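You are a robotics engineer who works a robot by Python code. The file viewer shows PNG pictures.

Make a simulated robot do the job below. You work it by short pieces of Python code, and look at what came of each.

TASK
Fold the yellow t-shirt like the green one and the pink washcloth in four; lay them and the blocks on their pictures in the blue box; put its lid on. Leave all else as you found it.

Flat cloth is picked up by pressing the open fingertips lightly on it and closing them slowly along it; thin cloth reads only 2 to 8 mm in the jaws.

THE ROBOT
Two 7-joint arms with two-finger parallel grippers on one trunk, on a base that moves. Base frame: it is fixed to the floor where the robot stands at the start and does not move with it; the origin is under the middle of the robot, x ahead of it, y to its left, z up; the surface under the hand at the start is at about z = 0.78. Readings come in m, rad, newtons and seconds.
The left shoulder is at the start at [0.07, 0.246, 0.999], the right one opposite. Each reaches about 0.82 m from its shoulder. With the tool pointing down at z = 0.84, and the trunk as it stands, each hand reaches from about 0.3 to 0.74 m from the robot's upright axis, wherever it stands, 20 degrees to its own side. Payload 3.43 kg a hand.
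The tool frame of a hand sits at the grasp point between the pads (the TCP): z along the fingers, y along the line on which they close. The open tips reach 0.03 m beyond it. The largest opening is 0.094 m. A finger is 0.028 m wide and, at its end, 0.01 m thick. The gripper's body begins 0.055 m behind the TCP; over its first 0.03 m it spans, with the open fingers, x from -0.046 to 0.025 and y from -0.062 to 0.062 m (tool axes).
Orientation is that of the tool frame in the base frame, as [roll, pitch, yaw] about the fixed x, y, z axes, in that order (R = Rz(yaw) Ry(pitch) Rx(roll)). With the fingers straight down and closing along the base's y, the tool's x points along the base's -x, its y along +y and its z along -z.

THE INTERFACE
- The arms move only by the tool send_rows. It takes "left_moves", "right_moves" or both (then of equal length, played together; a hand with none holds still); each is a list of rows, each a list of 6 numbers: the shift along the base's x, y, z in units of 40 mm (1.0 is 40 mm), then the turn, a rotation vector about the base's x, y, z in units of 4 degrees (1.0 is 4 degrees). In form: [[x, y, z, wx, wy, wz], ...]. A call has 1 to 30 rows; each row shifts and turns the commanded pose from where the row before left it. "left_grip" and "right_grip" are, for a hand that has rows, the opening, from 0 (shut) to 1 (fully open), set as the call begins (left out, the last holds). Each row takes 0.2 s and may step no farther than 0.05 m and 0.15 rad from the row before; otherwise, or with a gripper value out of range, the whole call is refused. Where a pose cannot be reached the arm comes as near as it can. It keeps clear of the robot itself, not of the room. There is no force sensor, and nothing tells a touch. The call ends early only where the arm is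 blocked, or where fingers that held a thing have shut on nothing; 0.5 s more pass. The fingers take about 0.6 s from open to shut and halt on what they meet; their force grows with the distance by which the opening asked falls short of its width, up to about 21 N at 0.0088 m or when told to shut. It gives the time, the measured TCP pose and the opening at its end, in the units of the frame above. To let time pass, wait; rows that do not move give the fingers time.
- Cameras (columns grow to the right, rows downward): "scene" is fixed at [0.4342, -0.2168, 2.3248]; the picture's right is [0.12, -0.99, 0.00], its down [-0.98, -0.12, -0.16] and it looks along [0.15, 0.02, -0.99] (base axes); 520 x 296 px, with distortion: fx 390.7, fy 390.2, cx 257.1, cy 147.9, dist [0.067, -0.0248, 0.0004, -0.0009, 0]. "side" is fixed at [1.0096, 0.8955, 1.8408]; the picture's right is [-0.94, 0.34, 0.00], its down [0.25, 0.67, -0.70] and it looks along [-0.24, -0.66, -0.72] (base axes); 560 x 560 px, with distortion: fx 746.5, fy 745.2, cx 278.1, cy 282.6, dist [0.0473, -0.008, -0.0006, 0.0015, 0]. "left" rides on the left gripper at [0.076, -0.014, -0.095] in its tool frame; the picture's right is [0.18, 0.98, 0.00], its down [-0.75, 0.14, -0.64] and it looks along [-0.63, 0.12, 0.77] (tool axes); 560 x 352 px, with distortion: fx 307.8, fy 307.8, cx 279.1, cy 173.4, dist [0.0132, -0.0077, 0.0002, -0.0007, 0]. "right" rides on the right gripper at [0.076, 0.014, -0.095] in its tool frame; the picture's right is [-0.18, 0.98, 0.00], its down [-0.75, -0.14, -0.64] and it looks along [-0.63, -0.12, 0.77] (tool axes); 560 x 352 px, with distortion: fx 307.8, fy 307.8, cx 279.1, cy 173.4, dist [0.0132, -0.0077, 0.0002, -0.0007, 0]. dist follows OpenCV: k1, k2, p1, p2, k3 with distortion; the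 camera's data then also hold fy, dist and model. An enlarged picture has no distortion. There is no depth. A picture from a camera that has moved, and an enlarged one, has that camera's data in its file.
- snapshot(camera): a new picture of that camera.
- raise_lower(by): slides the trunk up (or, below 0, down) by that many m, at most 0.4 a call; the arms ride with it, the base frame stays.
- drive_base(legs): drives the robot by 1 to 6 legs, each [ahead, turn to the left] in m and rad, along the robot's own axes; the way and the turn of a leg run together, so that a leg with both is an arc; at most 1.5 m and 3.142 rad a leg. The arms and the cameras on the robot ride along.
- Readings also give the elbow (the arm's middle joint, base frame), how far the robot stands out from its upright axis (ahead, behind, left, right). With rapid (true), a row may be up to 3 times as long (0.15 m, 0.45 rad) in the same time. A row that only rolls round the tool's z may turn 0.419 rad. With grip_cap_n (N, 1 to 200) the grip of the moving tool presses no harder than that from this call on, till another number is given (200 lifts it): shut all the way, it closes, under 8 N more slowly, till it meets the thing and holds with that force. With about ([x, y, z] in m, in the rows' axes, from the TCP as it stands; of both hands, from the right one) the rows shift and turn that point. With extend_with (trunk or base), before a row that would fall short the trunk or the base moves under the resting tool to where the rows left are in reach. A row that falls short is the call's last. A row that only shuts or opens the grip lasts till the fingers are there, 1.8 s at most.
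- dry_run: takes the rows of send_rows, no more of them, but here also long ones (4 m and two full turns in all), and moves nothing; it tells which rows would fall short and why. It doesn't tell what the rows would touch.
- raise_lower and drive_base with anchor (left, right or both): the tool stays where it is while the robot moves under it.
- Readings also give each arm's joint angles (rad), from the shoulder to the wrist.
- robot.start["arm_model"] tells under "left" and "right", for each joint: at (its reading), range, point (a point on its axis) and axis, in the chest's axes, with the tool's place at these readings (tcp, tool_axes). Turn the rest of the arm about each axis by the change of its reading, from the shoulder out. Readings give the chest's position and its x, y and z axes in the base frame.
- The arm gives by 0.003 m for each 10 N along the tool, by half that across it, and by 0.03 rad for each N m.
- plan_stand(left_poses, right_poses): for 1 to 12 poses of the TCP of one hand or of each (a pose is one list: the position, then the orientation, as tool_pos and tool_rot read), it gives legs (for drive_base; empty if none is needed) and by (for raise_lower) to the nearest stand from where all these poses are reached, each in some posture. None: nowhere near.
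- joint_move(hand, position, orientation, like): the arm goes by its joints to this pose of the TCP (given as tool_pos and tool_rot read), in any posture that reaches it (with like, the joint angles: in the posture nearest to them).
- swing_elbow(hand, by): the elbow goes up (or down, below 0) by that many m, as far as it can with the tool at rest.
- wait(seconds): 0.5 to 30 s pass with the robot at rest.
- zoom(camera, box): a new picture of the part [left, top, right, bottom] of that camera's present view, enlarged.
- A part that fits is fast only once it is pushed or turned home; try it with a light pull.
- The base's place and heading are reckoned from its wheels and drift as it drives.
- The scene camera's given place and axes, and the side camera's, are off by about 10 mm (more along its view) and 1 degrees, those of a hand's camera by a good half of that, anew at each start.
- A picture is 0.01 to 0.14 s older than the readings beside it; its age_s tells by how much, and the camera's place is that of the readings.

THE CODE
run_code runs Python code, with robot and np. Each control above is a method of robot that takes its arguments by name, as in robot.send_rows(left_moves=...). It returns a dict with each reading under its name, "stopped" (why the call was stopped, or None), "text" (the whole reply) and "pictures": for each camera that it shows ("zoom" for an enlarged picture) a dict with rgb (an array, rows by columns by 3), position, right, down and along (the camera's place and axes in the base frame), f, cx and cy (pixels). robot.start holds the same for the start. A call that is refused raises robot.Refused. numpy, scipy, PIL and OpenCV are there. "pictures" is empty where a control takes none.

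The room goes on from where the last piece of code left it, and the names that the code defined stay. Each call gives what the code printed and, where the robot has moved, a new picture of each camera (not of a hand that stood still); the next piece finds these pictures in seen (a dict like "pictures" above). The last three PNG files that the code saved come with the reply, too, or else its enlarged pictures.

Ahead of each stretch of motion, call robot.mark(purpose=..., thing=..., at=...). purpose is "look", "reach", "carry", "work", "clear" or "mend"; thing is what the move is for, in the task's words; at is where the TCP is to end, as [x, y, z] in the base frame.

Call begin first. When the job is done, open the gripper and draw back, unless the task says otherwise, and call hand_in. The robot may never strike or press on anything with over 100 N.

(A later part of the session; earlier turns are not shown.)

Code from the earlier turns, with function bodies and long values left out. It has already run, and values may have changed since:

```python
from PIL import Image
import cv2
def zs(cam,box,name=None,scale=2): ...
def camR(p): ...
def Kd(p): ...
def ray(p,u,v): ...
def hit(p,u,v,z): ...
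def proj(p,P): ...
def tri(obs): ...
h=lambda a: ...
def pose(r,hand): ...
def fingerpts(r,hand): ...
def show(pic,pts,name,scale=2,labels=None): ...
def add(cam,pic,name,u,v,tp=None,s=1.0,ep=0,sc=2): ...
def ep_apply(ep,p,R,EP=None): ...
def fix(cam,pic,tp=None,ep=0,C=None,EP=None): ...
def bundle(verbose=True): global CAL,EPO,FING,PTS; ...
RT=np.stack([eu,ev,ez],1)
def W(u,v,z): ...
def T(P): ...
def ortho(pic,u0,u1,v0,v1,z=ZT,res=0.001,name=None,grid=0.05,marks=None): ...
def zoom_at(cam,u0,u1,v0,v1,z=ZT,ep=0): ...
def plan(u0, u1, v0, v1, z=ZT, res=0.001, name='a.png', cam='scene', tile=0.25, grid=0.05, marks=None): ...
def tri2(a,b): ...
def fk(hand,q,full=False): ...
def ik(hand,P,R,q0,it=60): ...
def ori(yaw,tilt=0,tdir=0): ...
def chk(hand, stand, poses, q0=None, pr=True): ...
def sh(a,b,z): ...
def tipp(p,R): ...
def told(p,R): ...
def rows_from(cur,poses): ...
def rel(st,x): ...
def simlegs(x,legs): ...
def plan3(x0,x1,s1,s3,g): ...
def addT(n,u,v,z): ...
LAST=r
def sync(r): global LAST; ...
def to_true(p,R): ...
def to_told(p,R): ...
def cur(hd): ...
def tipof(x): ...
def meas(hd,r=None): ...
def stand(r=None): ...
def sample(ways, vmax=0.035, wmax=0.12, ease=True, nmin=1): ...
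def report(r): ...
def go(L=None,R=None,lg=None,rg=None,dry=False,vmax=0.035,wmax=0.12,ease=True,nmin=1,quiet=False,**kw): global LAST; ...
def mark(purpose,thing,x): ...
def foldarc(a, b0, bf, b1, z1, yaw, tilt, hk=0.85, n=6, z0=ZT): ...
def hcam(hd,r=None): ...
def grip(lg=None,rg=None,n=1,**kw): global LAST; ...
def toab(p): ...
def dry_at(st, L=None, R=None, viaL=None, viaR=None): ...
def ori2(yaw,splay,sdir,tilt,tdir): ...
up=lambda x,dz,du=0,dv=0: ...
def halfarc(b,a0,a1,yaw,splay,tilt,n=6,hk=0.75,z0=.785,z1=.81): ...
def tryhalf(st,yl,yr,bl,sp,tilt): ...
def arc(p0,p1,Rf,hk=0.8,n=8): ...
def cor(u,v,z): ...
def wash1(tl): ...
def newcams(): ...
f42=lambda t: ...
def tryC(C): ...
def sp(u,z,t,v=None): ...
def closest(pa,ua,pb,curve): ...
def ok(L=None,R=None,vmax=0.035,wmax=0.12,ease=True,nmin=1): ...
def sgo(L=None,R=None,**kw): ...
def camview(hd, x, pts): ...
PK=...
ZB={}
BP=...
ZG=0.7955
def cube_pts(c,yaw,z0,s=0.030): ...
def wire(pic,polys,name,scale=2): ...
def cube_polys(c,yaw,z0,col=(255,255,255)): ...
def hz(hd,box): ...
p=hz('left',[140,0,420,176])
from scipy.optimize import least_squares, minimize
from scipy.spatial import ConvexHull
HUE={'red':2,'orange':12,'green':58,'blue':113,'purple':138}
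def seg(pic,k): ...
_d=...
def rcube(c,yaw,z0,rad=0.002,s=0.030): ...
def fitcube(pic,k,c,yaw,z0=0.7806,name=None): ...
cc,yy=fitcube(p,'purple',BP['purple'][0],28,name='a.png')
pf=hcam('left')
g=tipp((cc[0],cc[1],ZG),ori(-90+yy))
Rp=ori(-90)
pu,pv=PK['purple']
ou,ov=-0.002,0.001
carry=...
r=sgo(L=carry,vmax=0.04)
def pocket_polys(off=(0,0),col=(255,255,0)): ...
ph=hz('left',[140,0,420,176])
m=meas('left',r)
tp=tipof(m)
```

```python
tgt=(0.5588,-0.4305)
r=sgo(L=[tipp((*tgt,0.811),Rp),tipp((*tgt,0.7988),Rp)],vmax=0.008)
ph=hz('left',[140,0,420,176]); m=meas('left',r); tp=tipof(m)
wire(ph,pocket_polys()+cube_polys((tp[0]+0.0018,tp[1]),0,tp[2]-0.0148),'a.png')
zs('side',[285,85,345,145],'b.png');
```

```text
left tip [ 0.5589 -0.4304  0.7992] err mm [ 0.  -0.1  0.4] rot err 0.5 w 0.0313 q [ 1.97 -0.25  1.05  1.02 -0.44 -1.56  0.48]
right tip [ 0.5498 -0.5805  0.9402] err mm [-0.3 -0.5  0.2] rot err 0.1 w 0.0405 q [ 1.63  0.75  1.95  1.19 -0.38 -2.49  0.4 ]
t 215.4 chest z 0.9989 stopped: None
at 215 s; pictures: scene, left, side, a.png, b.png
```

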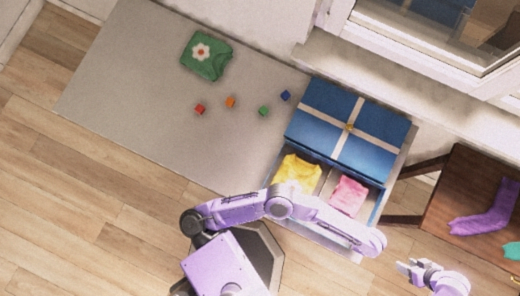

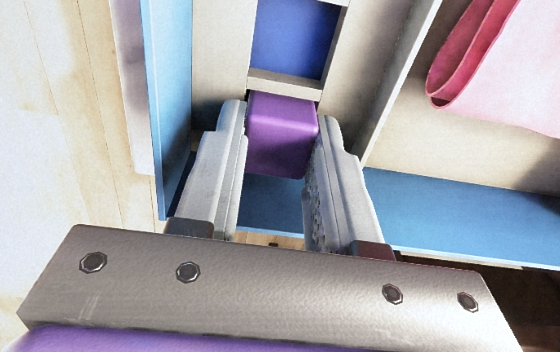

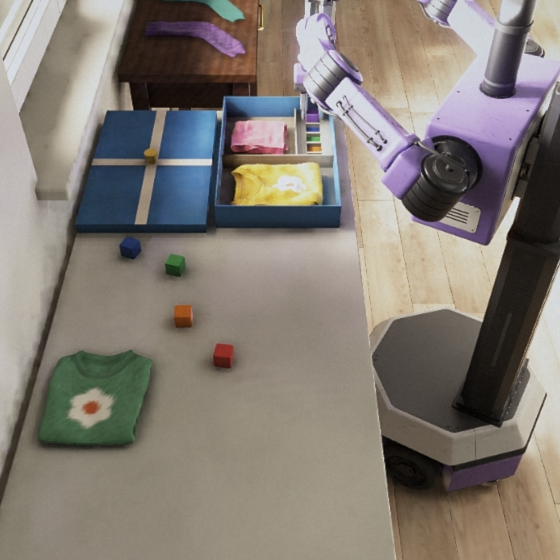

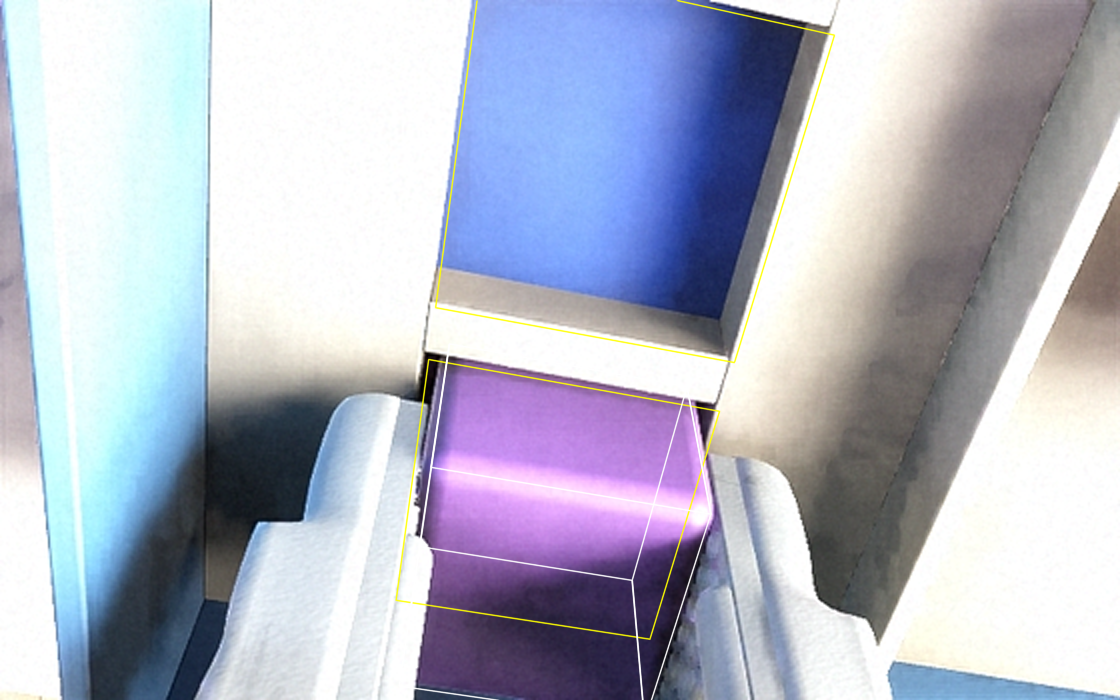

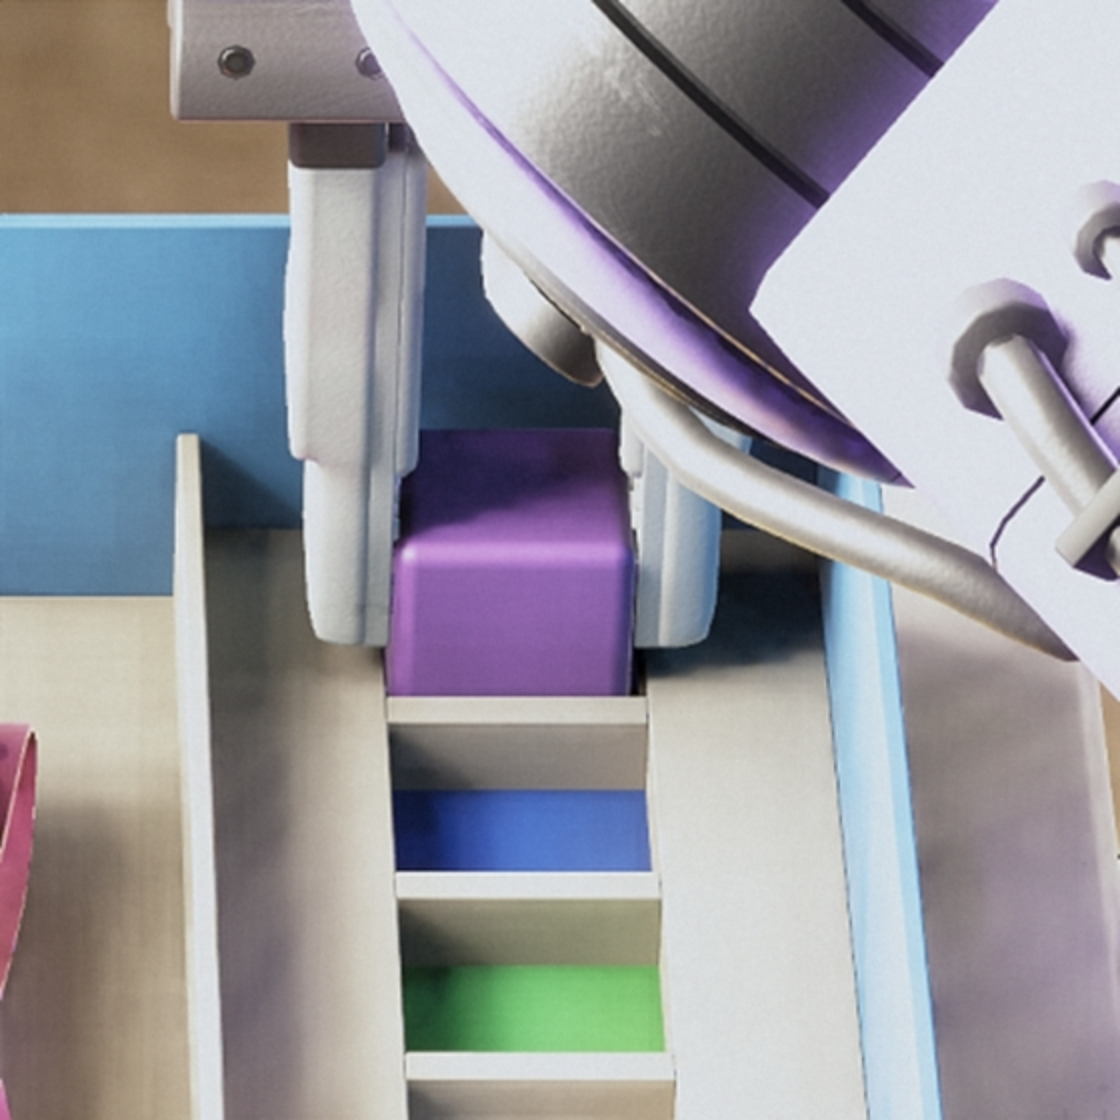

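```python
BP.update({'red':(BP['red'][0]+[0.0001,-0.0001],-9.2),'orange':(BP['orange'][0],2.4),'green':(BP['green'][0]+[0,0],-15.8),'blue':(BP['blue'][0]+[0.0005,-0.0003],-23)})
OFF=np.array([-0.0025,0.0007])
def inhand(k,r,name=None):
    """offset of the held block along the tool's x, as the hand camera has it"""
    pic=hz('left',[140,20,420,196]); m=meas('left',r); tp=tipof(m); R=m[1]
    yaw=np.degrees(np.arctan2(R[1,1],R[0,1]))
    msk=seg(pic,k); n,lab,st,cen=cv2.connectedComponentsWithStats(msk); q=proj(pic,W(*tp))[0]
    i=min([i for i in range(1,n) if st[i,4]>1500],key=lambda i:np.linalg.norm(cen[i]-q))
    cnt=max(cv2.findContours((lab==i).astype(np.uint8),cv2.RETR_EXTERNAL,cv2.CHAIN_APPROX_NONE)[0],key=len)[:,0].astype(float)
    cnt=cnt[(cnt[:,0]>235)&(cnt[:,0]<305)]
    def res(x):
        c=tp[:2]+R[:2,1]*0.0018+R[:2,0]*x[0]*0.001
        Q=proj(pic,rcube(c,yaw,0.7806)); H=ConvexHull(Q).equations
        return (cnt@H[:,:2].T+H[:,2]).max(1)-x[1]
    s=least_squares(res,np.zeros(2),loss='soft_l1',jac='3-point'); print('in-hand x %.1f mm, bias %.1f, rms %.2f'%(s.x[0],s.x[1],np.sqrt(np.mean(s.fun**2))))
    if name: wire(pic,cube_polys(tp[:2]+R[:2,1]*0.0018+R[:2,0]*s.x[0]*0.001,yaw,0.7806),name)
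    return s.x[0]*0.001
def fetch(k,prev):
    (u,v),yw=BP[k]; u,v=np.array([u,v])+OFF; Rg=ori(-90+yw); g=tipp((u,v,ZG),Rg)
    t0=tipof(cur('left')); d=np.array([u,v])-t0[:2]; L=np.linalg.norm(d); d/=L
    out=[tipp((t0[0],t0[1],0.83),Rp),tipp((t0[0]+0.002,t0[1]+0.006,0.862),Rp)]
    way=[tipp((*(t0[:2]+d*0.07),0.882),Rp),tipp((*(t0[:2]+d*(L-0.13)),0.878),ori(-90+yw*0.8)),tipp((u-d[0]*0.02,v-d[1]*0.02,0.848),Rg),tipp((u,v,0.82),Rg),g]
    assert ok(L=out+way)
    mark('clear',prev+' block',out[-1])
    grip(lg=0.041)
    go(L=out,vmax=0.03,ease=False,quiet=True)
    mark('reach',k+' block',g)
    r=go(L=way,lg=0.05,vmax=0.04,quiet=True)
    return g
g=fetch('blue','purple'); report(LAST)
ph=hz('left',[140,20,420,196]); wire(ph,cube_polys(tipof(g)[:2]+g[1][:2,1]*0.0018,BP['blue'][1],0.7806),'a.png')
zs('side',[285,85,345,145],'b.png');
```

```text
left tip [ 0.5589 -0.4306  0.799 ] err mm [ 0.1 -0.3  0.2] rot err 0.5 w 0.0413 q [ 1.97 -0.25  1.05  1.02 -0.44 -1.56  0.48]
right tip [ 0.5497 -0.5804  0.9402] err mm [-0.4 -0.5  0.2] rot err 0.1 w 0.0405 q [ 1.63  0.75  1.95  1.19 -0.38 -2.49  0.4 ]
t 215.9 chest z 0.9989 stopped: None
left tip [0.9512 0.0515 0.7959] err mm [0.3 0.7 0.4] rot err 0.2 w 0.0502 q [ 1.85  0.85  1.07  0.88 -0.7  -1.76 -0.94]
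right tip [ 0.5498 -0.5802  0.9404] err mm [-0.2 -0.2  0.4] rot err 0.1 w 0.0405 q [ 1.63  0.76  1.95  1.19 -0.38 -2.49  0.4 ]
t 221.3 chest z 0.9989 stopped: None
at 221 s; pictures: scene, left, side, a.png, b.png
```

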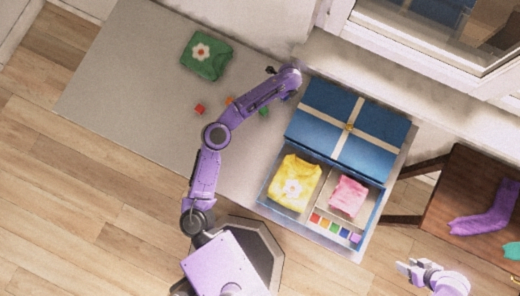

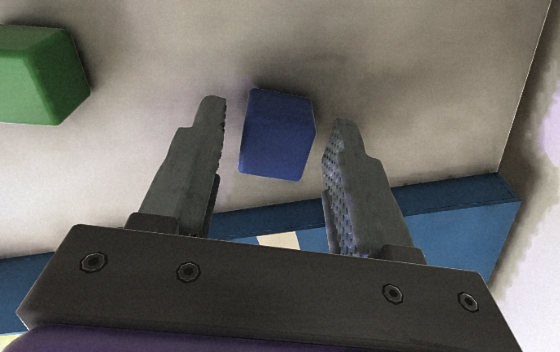

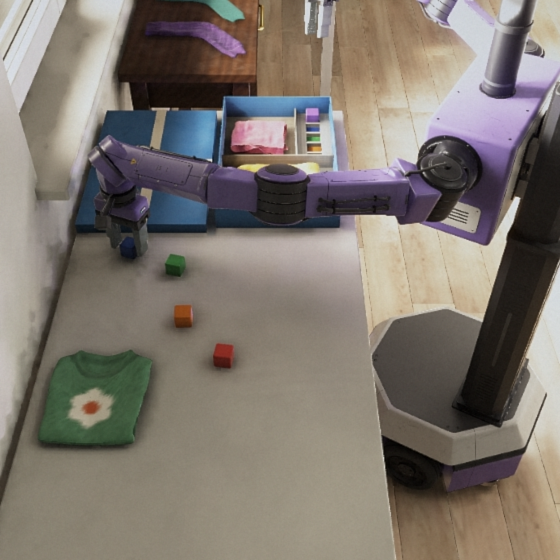

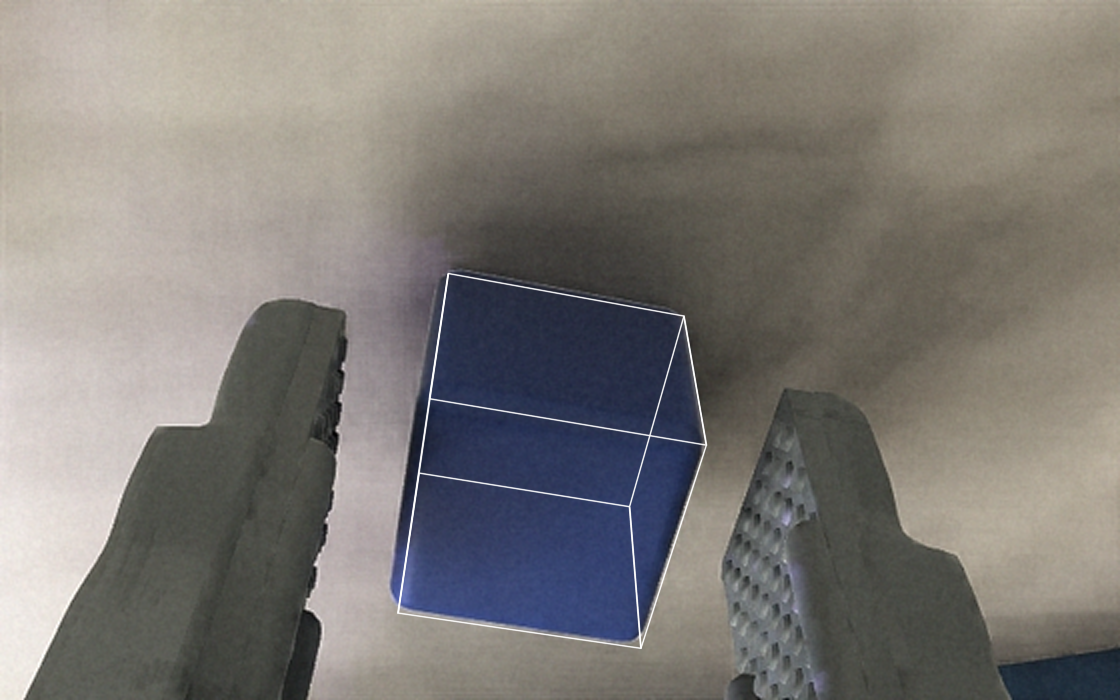

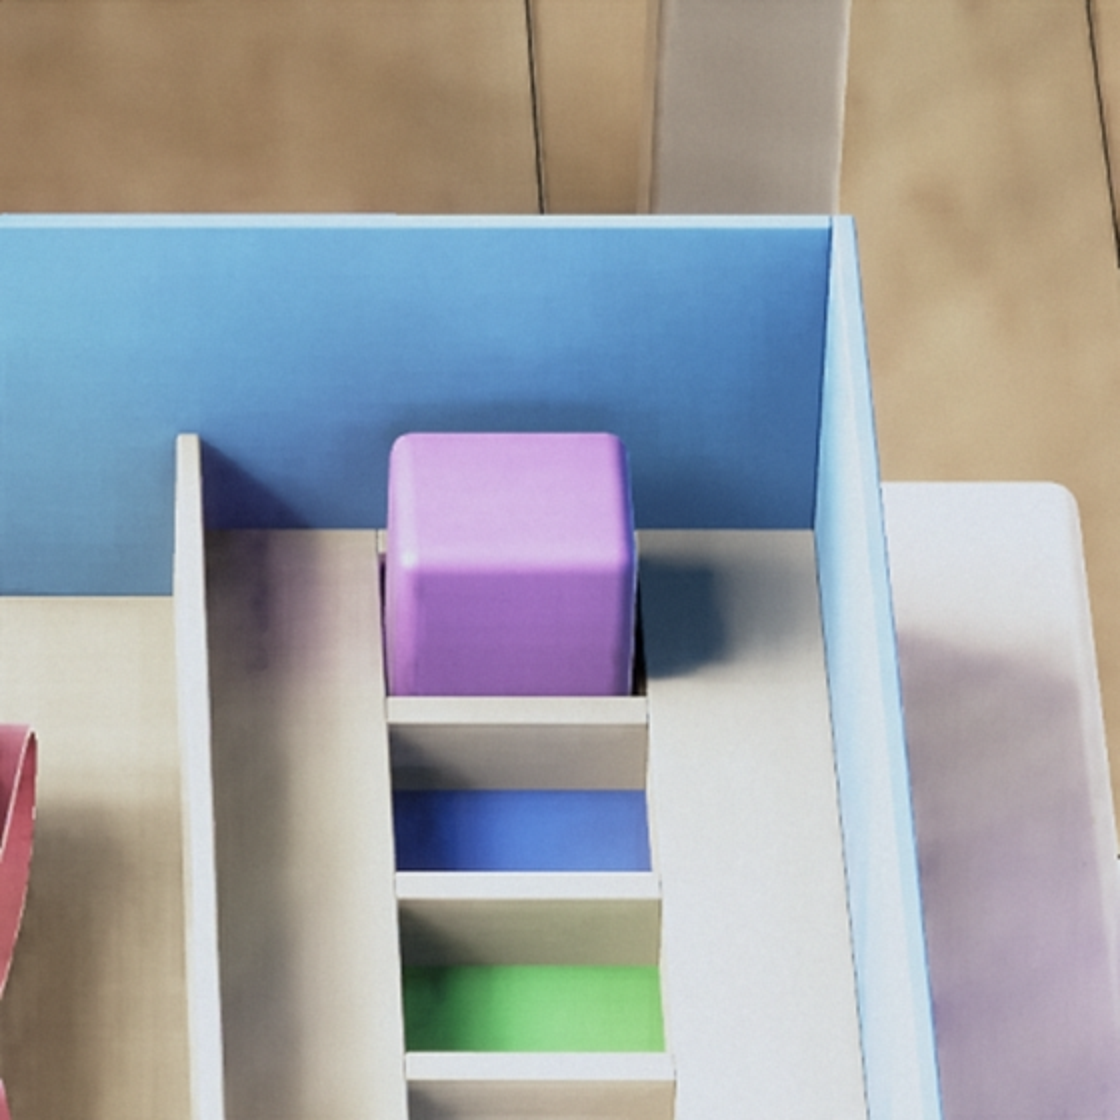

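```python
POFF=np.array([-0.0027,0.0008])
def bring(k,g,zend=0.815):
    r=grip(lg=0.0,grip_cap_n=15)
    assert 0.028<r['left_grip_width']<0.034
    dx=inhand(k,r,'b.png'); assert abs(dx)<0.004
    p=np.array(PK[k])+POFF-np.array([0,dx]); yw=BP[k][1]
    t0=tipof(g); d=p-t0[:2]; L=np.linalg.norm(d); d/=L
    way=[up(g,0.025),tipp((*(t0[:2]+d*0.025),0.855),g[1]),tipp((*(t0[:2]+d*0.11),0.888),ori(-90+yw*0.7)),tipp((*(p-d*0.09),0.892),Rp),tipp((*(p-d*0.012),0.872),Rp),tipp((*p,0.845),Rp),tipp((*p,zend),Rp)]
    mark('carry',k+' block',tipp((*p,0.7983),Rp))
    r=sgo(L=way,vmax=0.04)
    ph=hz('left',[140,0,420,176]); m=meas('left',r); tp=tipof(m)
    wire(ph,pocket_polys()+cube_polys((tp[0]+0.0018,tp[1]+dx),0,tp[2]-0.0148),'a.png')
    print('block - pocket (camera) mm',((np.array([tp[0]+0.0018,tp[1]+dx])-PK[k])*1000).round(1))
    return p,dx
p,dx=bring('blue',g)
```

```text
left tip [0.9512 0.0511 0.7958] err mm [0.3 0.3 0.3] rot err 0.2 w 0.0313 q [ 1.85  0.85  1.07  0.88 -0.7  -1.76 -0.94]
right tip [ 0.5498 -0.5802  0.9404] err mm [-0.2 -0.2  0.4] rot err 0.1 w 0.0405 q [ 1.63  0.75  1.95  1.19 -0.38 -2.49  0.4 ]
t 222.6 chest z 0.9989 stopped: None
in-hand x 0.0 mm, bias 1.8, rms 0.34
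left tip [ 0.5581 -0.389   0.8151] err mm [-0.2  0.1  0.1] rot err 0.2 w 0.0313 q [ 2.07 -0.09  1.06  1.29 -0.48 -1.48  0.52]
right tip [ 0.5497 -0.5805  0.9402] err mm [-0.4 -0.5  0.2] rot err 0.1 w 0.0405 q [ 1.62  0.76  1.95  1.19 -0.38 -2.49  0.4 ]
t 226.9 chest z 0.9995 stopped: None
block - pocket (camera) mm [-1.1  0.9]
at 227 s; pictures: scene, left, side, b.png, a.png
```

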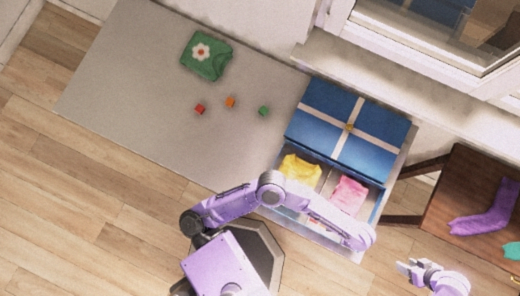

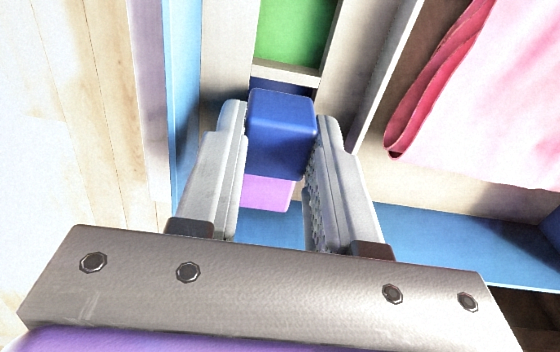

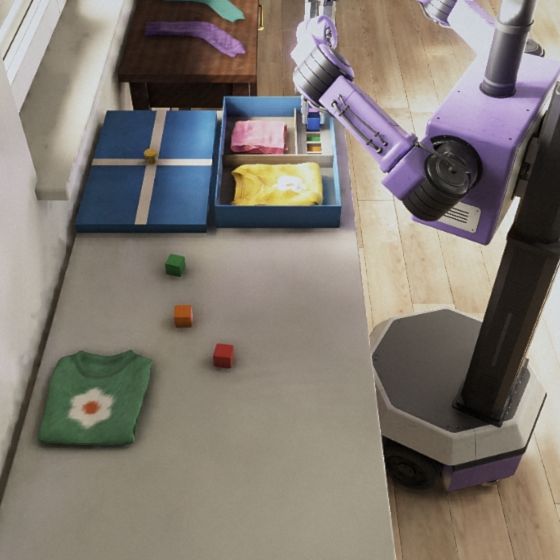

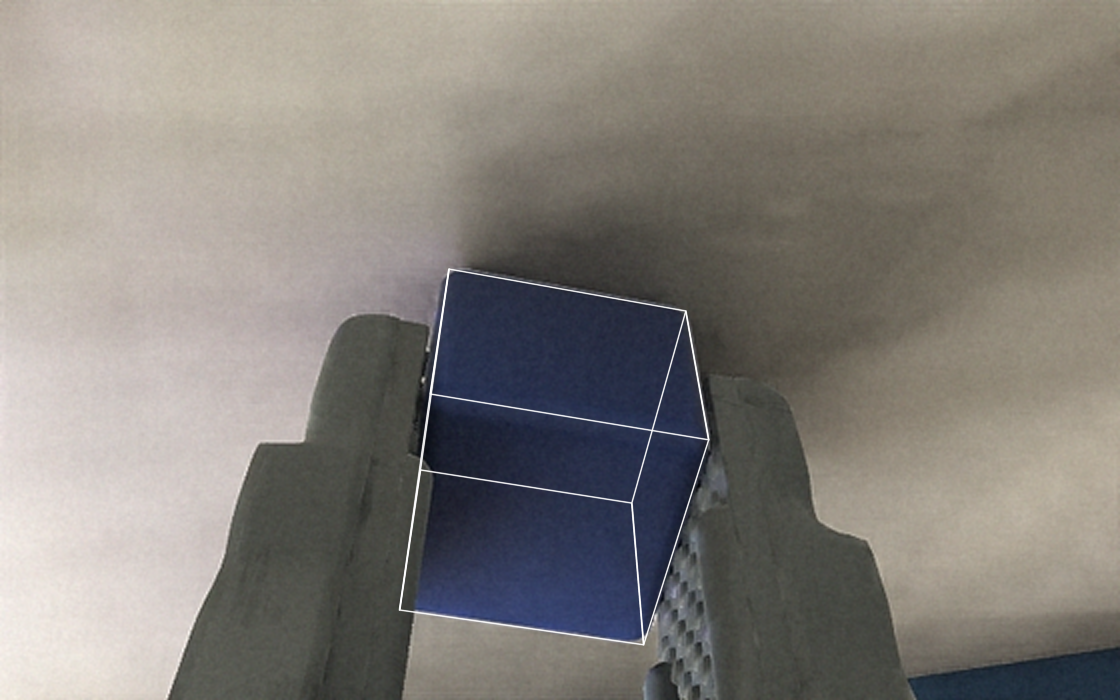

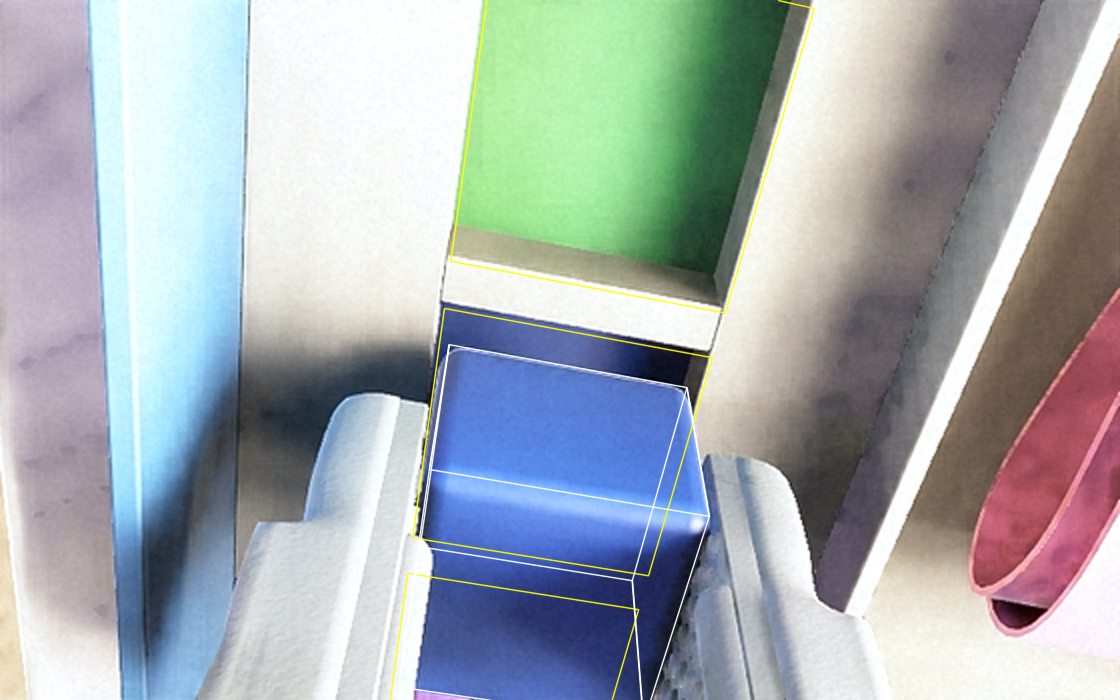

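```python
def seat(p):
    r=sgo(L=[tipp((*p,0.7984),Rp)],vmax=0.007)
    e=(meas('left',r)[0]-cur('left')[0])*1000
    ph=hz('left',[140,0,420,176]); Image.fromarray(ph['rgb']).resize((1120,700),Image.BICUBIC).save('a.png')
    assert e[2]<1.3, 'block is not down'
seat(p)
g=fetch('green','blue'); report(LAST)
ph=hz('left',[140,20,420,196]); wire(ph,cube_polys(tipof(g)[:2]+g[1][:2,1]*0.0018,BP['green'][1],0.7806),'c.png')
zs('side',[285,95,345,155],'b.png');
```

```text
left tip [ 0.5581 -0.389   0.7996] err mm [-0.1  0.2  1.2] rot err 0.1 w 0.0313 q [ 2.04 -0.09  1.06  1.3  -0.52 -1.46  0.52]
right tip [ 0.5496 -0.5803  0.9404] err mm [-0.4 -0.4  0.4] rot err 0.1 w 0.0405 q [ 1.62  0.76  1.95  1.19 -0.38 -2.49  0.4 ]
t 228.1 chest z 0.9991 stopped: None
left tip [ 0.5582 -0.3891  0.7993] err mm [-0.1  0.1  0.9] rot err 0.1 w 0.0413 q [ 2.04 -0.09  1.06  1.3  -0.52 -1.46  0.52]
right tip [ 0.5498 -0.5804  0.9403] err mm [-0.3 -0.4  0.3] rot err 0.1 w 0.0405 q [ 1.62  0.76  1.95  1.19 -0.38 -2.49  0.4 ]
t 228.6 chest z 0.999 stopped: None
left tip [0.8536 0.1031 0.7959] err mm [0.1 0.4 0.4] rot err 0.3 w 0.0502 q [ 2.2   1.28  0.86  1.54 -0.84 -1.78 -0.59]
right tip [ 0.5498 -0.5802  0.9404] err mm [-0.2 -0.2  0.4] rot err 0.1 w 0.0405 q [ 1.63  0.75  1.95  1.19 -0.38 -2.49  0.4 ]
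t 233.6 chest z 0.9984 stopped: None
at 234 s; pictures: scene, left, side, a.png, c.png, b.png
```

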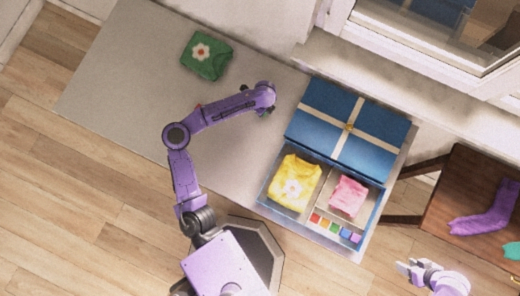

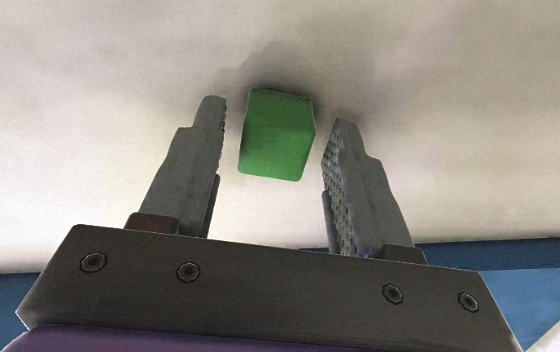

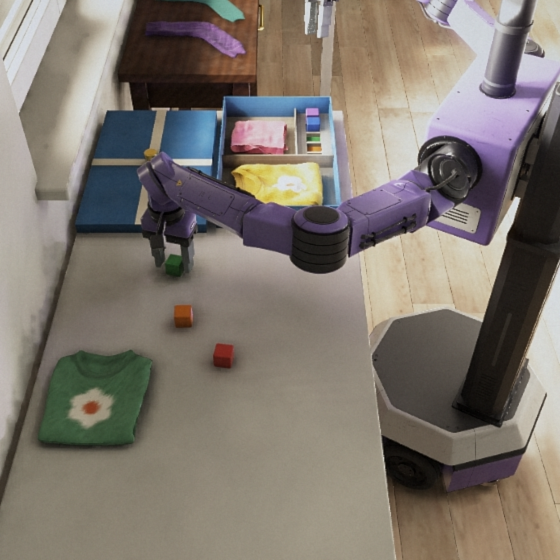

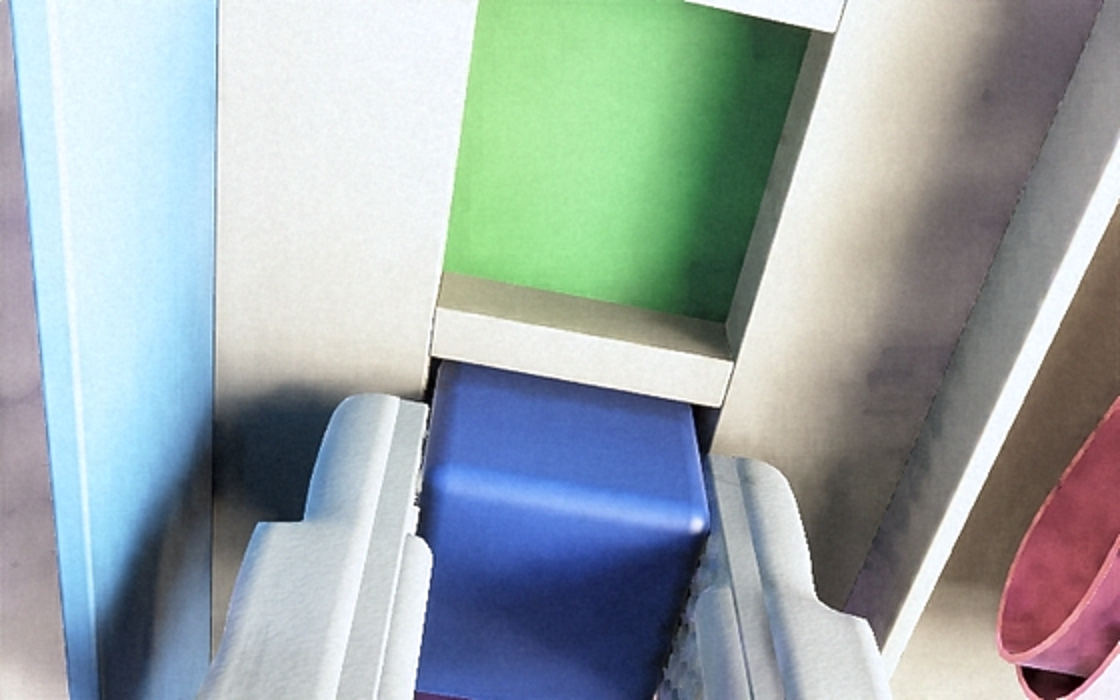

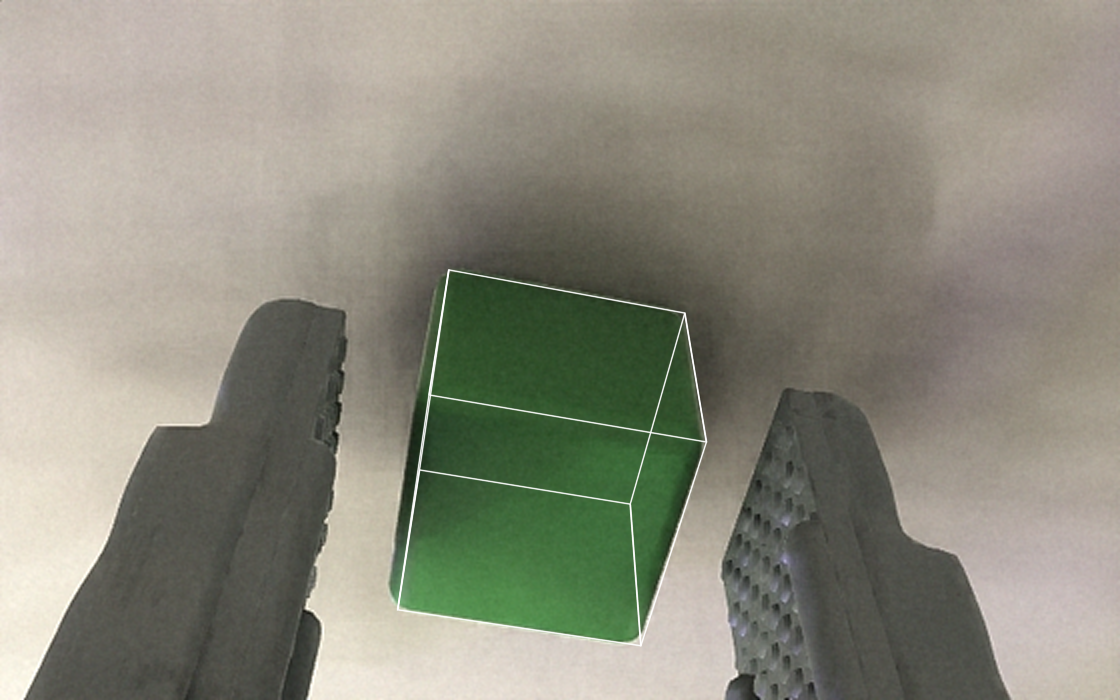

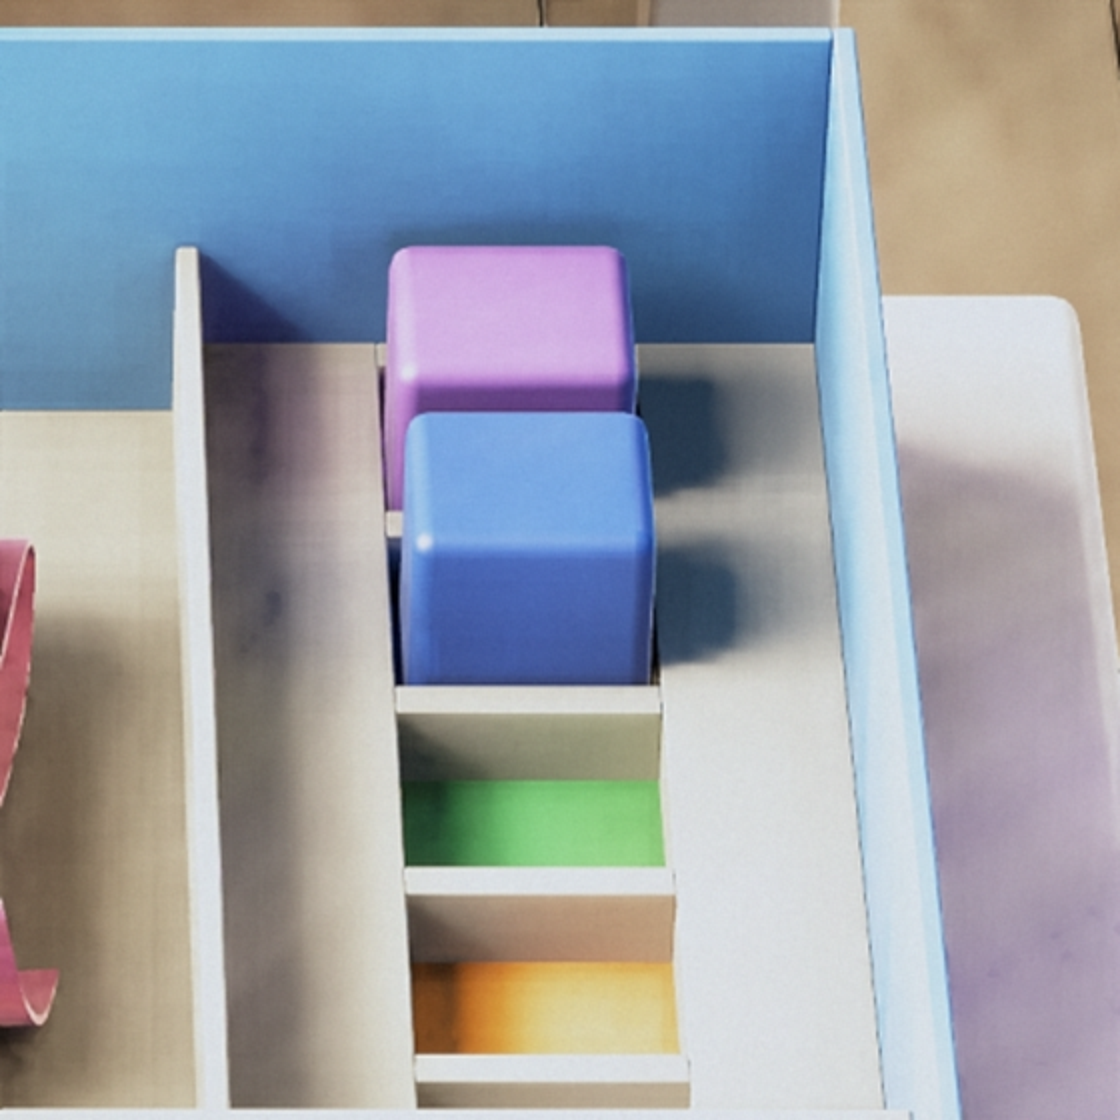

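```python
POFF=np.array([-0.0023,0.0008])
p,dx=bring('green',g)
```

```text
left tip [0.8532 0.1025 0.7962] err mm [-0.3 -0.2  0.7] rot err 0.3 w 0.0313 q [ 2.2   1.28  0.86  1.54 -0.84 -1.78 -0.58]
right tip [ 0.5498 -0.5802  0.9404] err mm [-0.2 -0.2  0.4] rot err 0.1 w 0.0405 q [ 1.63  0.75  1.95  1.19 -0.38 -2.49  0.4 ]
t 234.8 chest z 0.9984 stopped: None
in-hand x -0.2 mm, bias 2.4, rms 0.37
left tip [ 0.5585 -0.3488  0.8161] err mm [-0.1 -0.9  1.1] rot err 0.4 w 0.0313 q [ 2.13  0.04  1.06  1.5  -0.52 -1.43  0.55]
right tip [ 0.5498 -0.5804  0.9403] err mm [-0.3 -0.4  0.3] rot err 0.1 w 0.0405 q [ 1.62  0.76  1.95  1.19 -0.38 -2.49  0.4 ]
t 238.9 chest z 0.999 stopped: None
block - pocket (camera) mm [-0.7  0. ]
at 239 s; pictures: scene, left, side, b.png, a.png
```

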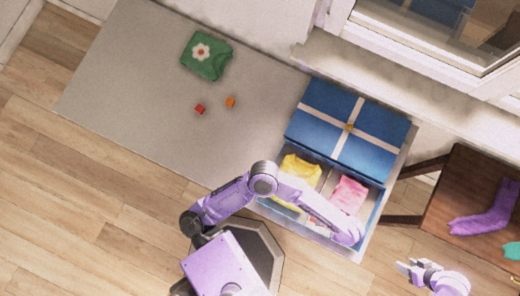

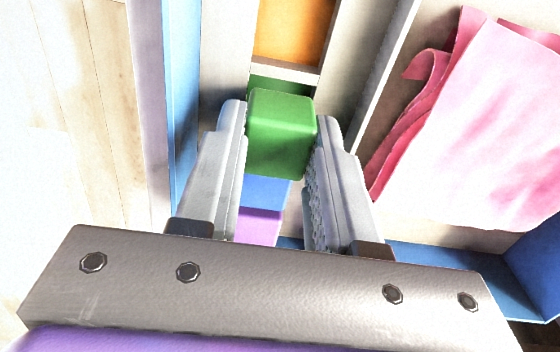

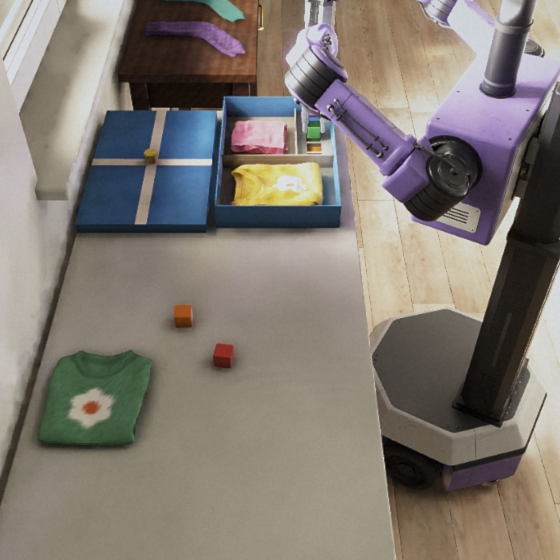

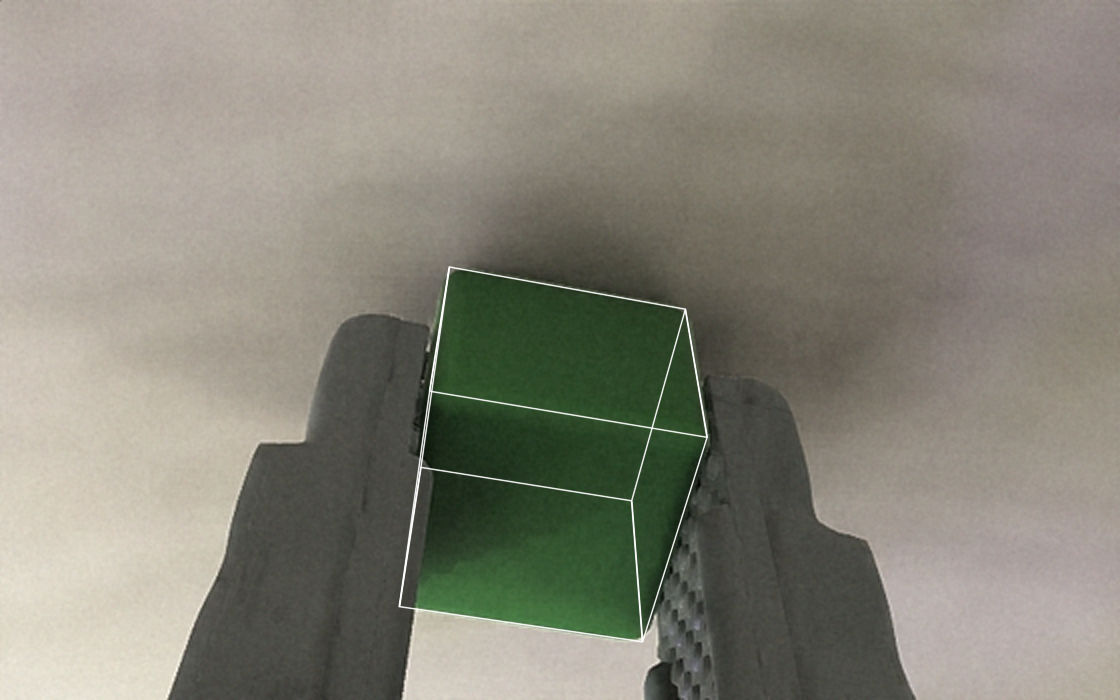

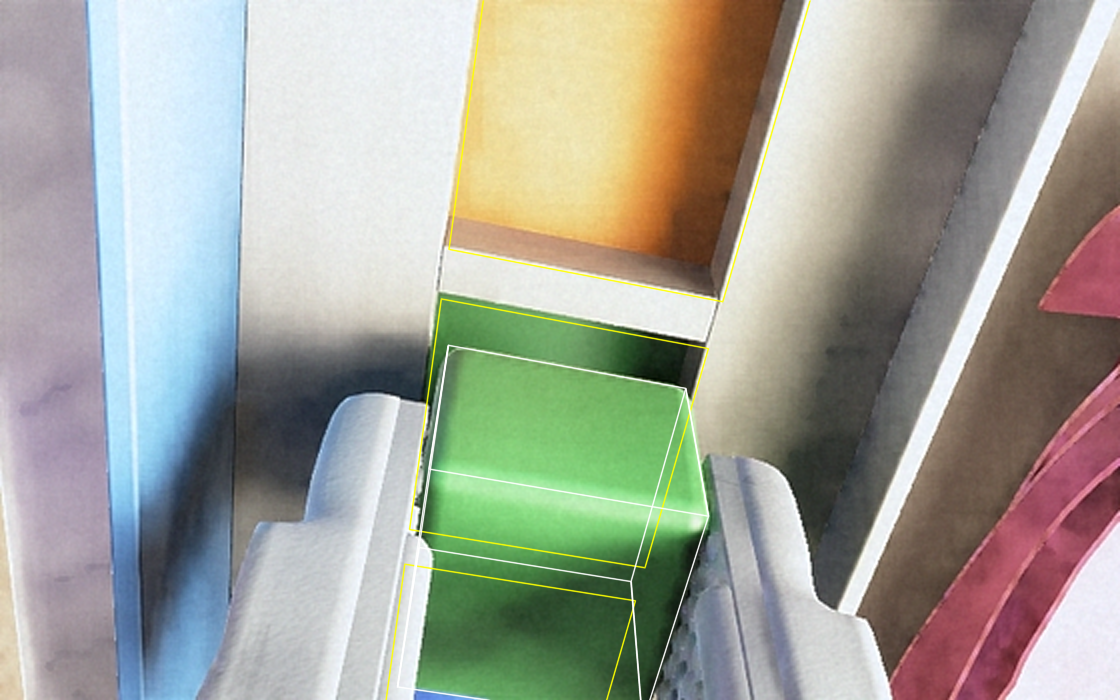

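```python
def seat(p):
    r=sgo(L=[tipp((*p,0.7984),Rp)],vmax=0.007)
    e=(meas('left',r)[0]-cur('left')[0])*1000
    ph=hz('left',[140,0,420,176]); Image.fromarray(ph['rgb']).resize((1120,700),Image.BICUBIC).save('a.png')
    assert e[2]<2.2, 'block is not down'
seat(p+[0,0.0003])
g=fetch('orange','green'); report(LAST)
ph=hz('left',[140,20,420,196]); wire(ph,cube_polys(tipof(g)[:2]+g[1][:2,1]*0.0018,BP['orange'][1],0.7806),'c.png')
zs('side',[285,100,345,160],'b.png');
```

```text
left tip [ 0.5587 -0.3481  0.8   ] err mm [ 0.  -0.5  1.6] rot err 0.4 w 0.0313 q [ 2.09  0.04  1.06  1.5  -0.57 -1.41  0.55]
right tip [ 0.5498 -0.5803  0.9404] err mm [-0.2 -0.3  0.4] rot err 0.1 w 0.0405 q [ 1.63  0.75  1.95  1.19 -0.38 -2.49  0.4 ]
t 240.0 chest z 0.9987 stopped: None
left tip [ 0.5587 -0.3483  0.7997] err mm [ 0.1 -0.7  1.3] rot err 0.4 w 0.0413 q [ 2.09  0.04  1.06  1.5  -0.57 -1.41  0.55]
right tip [ 0.5498 -0.5804  0.9402] err mm [-0.3 -0.4  0.2] rot err 0.1 w 0.0405 q [ 1.63  0.75  1.95  1.19 -0.38 -2.49  0.4 ]
t 240.6 chest z 0.9986 stopped: None
left tip [0.8252 0.2397 0.7962] err mm [-0.2 -0.8  0.7] rot err 0.3 w 0.0502 q [ 2.57  1.7   0.72  1.59 -0.95 -2.13 -0.35]
right tip [ 0.5498 -0.5802  0.9404] err mm [-0.2 -0.2  0.4] rot err 0.1 w 0.0405 q [ 1.62  0.76  1.95  1.19 -0.38 -2.49  0.4 ]
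t 246.0 chest z 0.9993 stopped: None
at 246 s; pictures: scene, left, side, a.png, c.png, b.png
```

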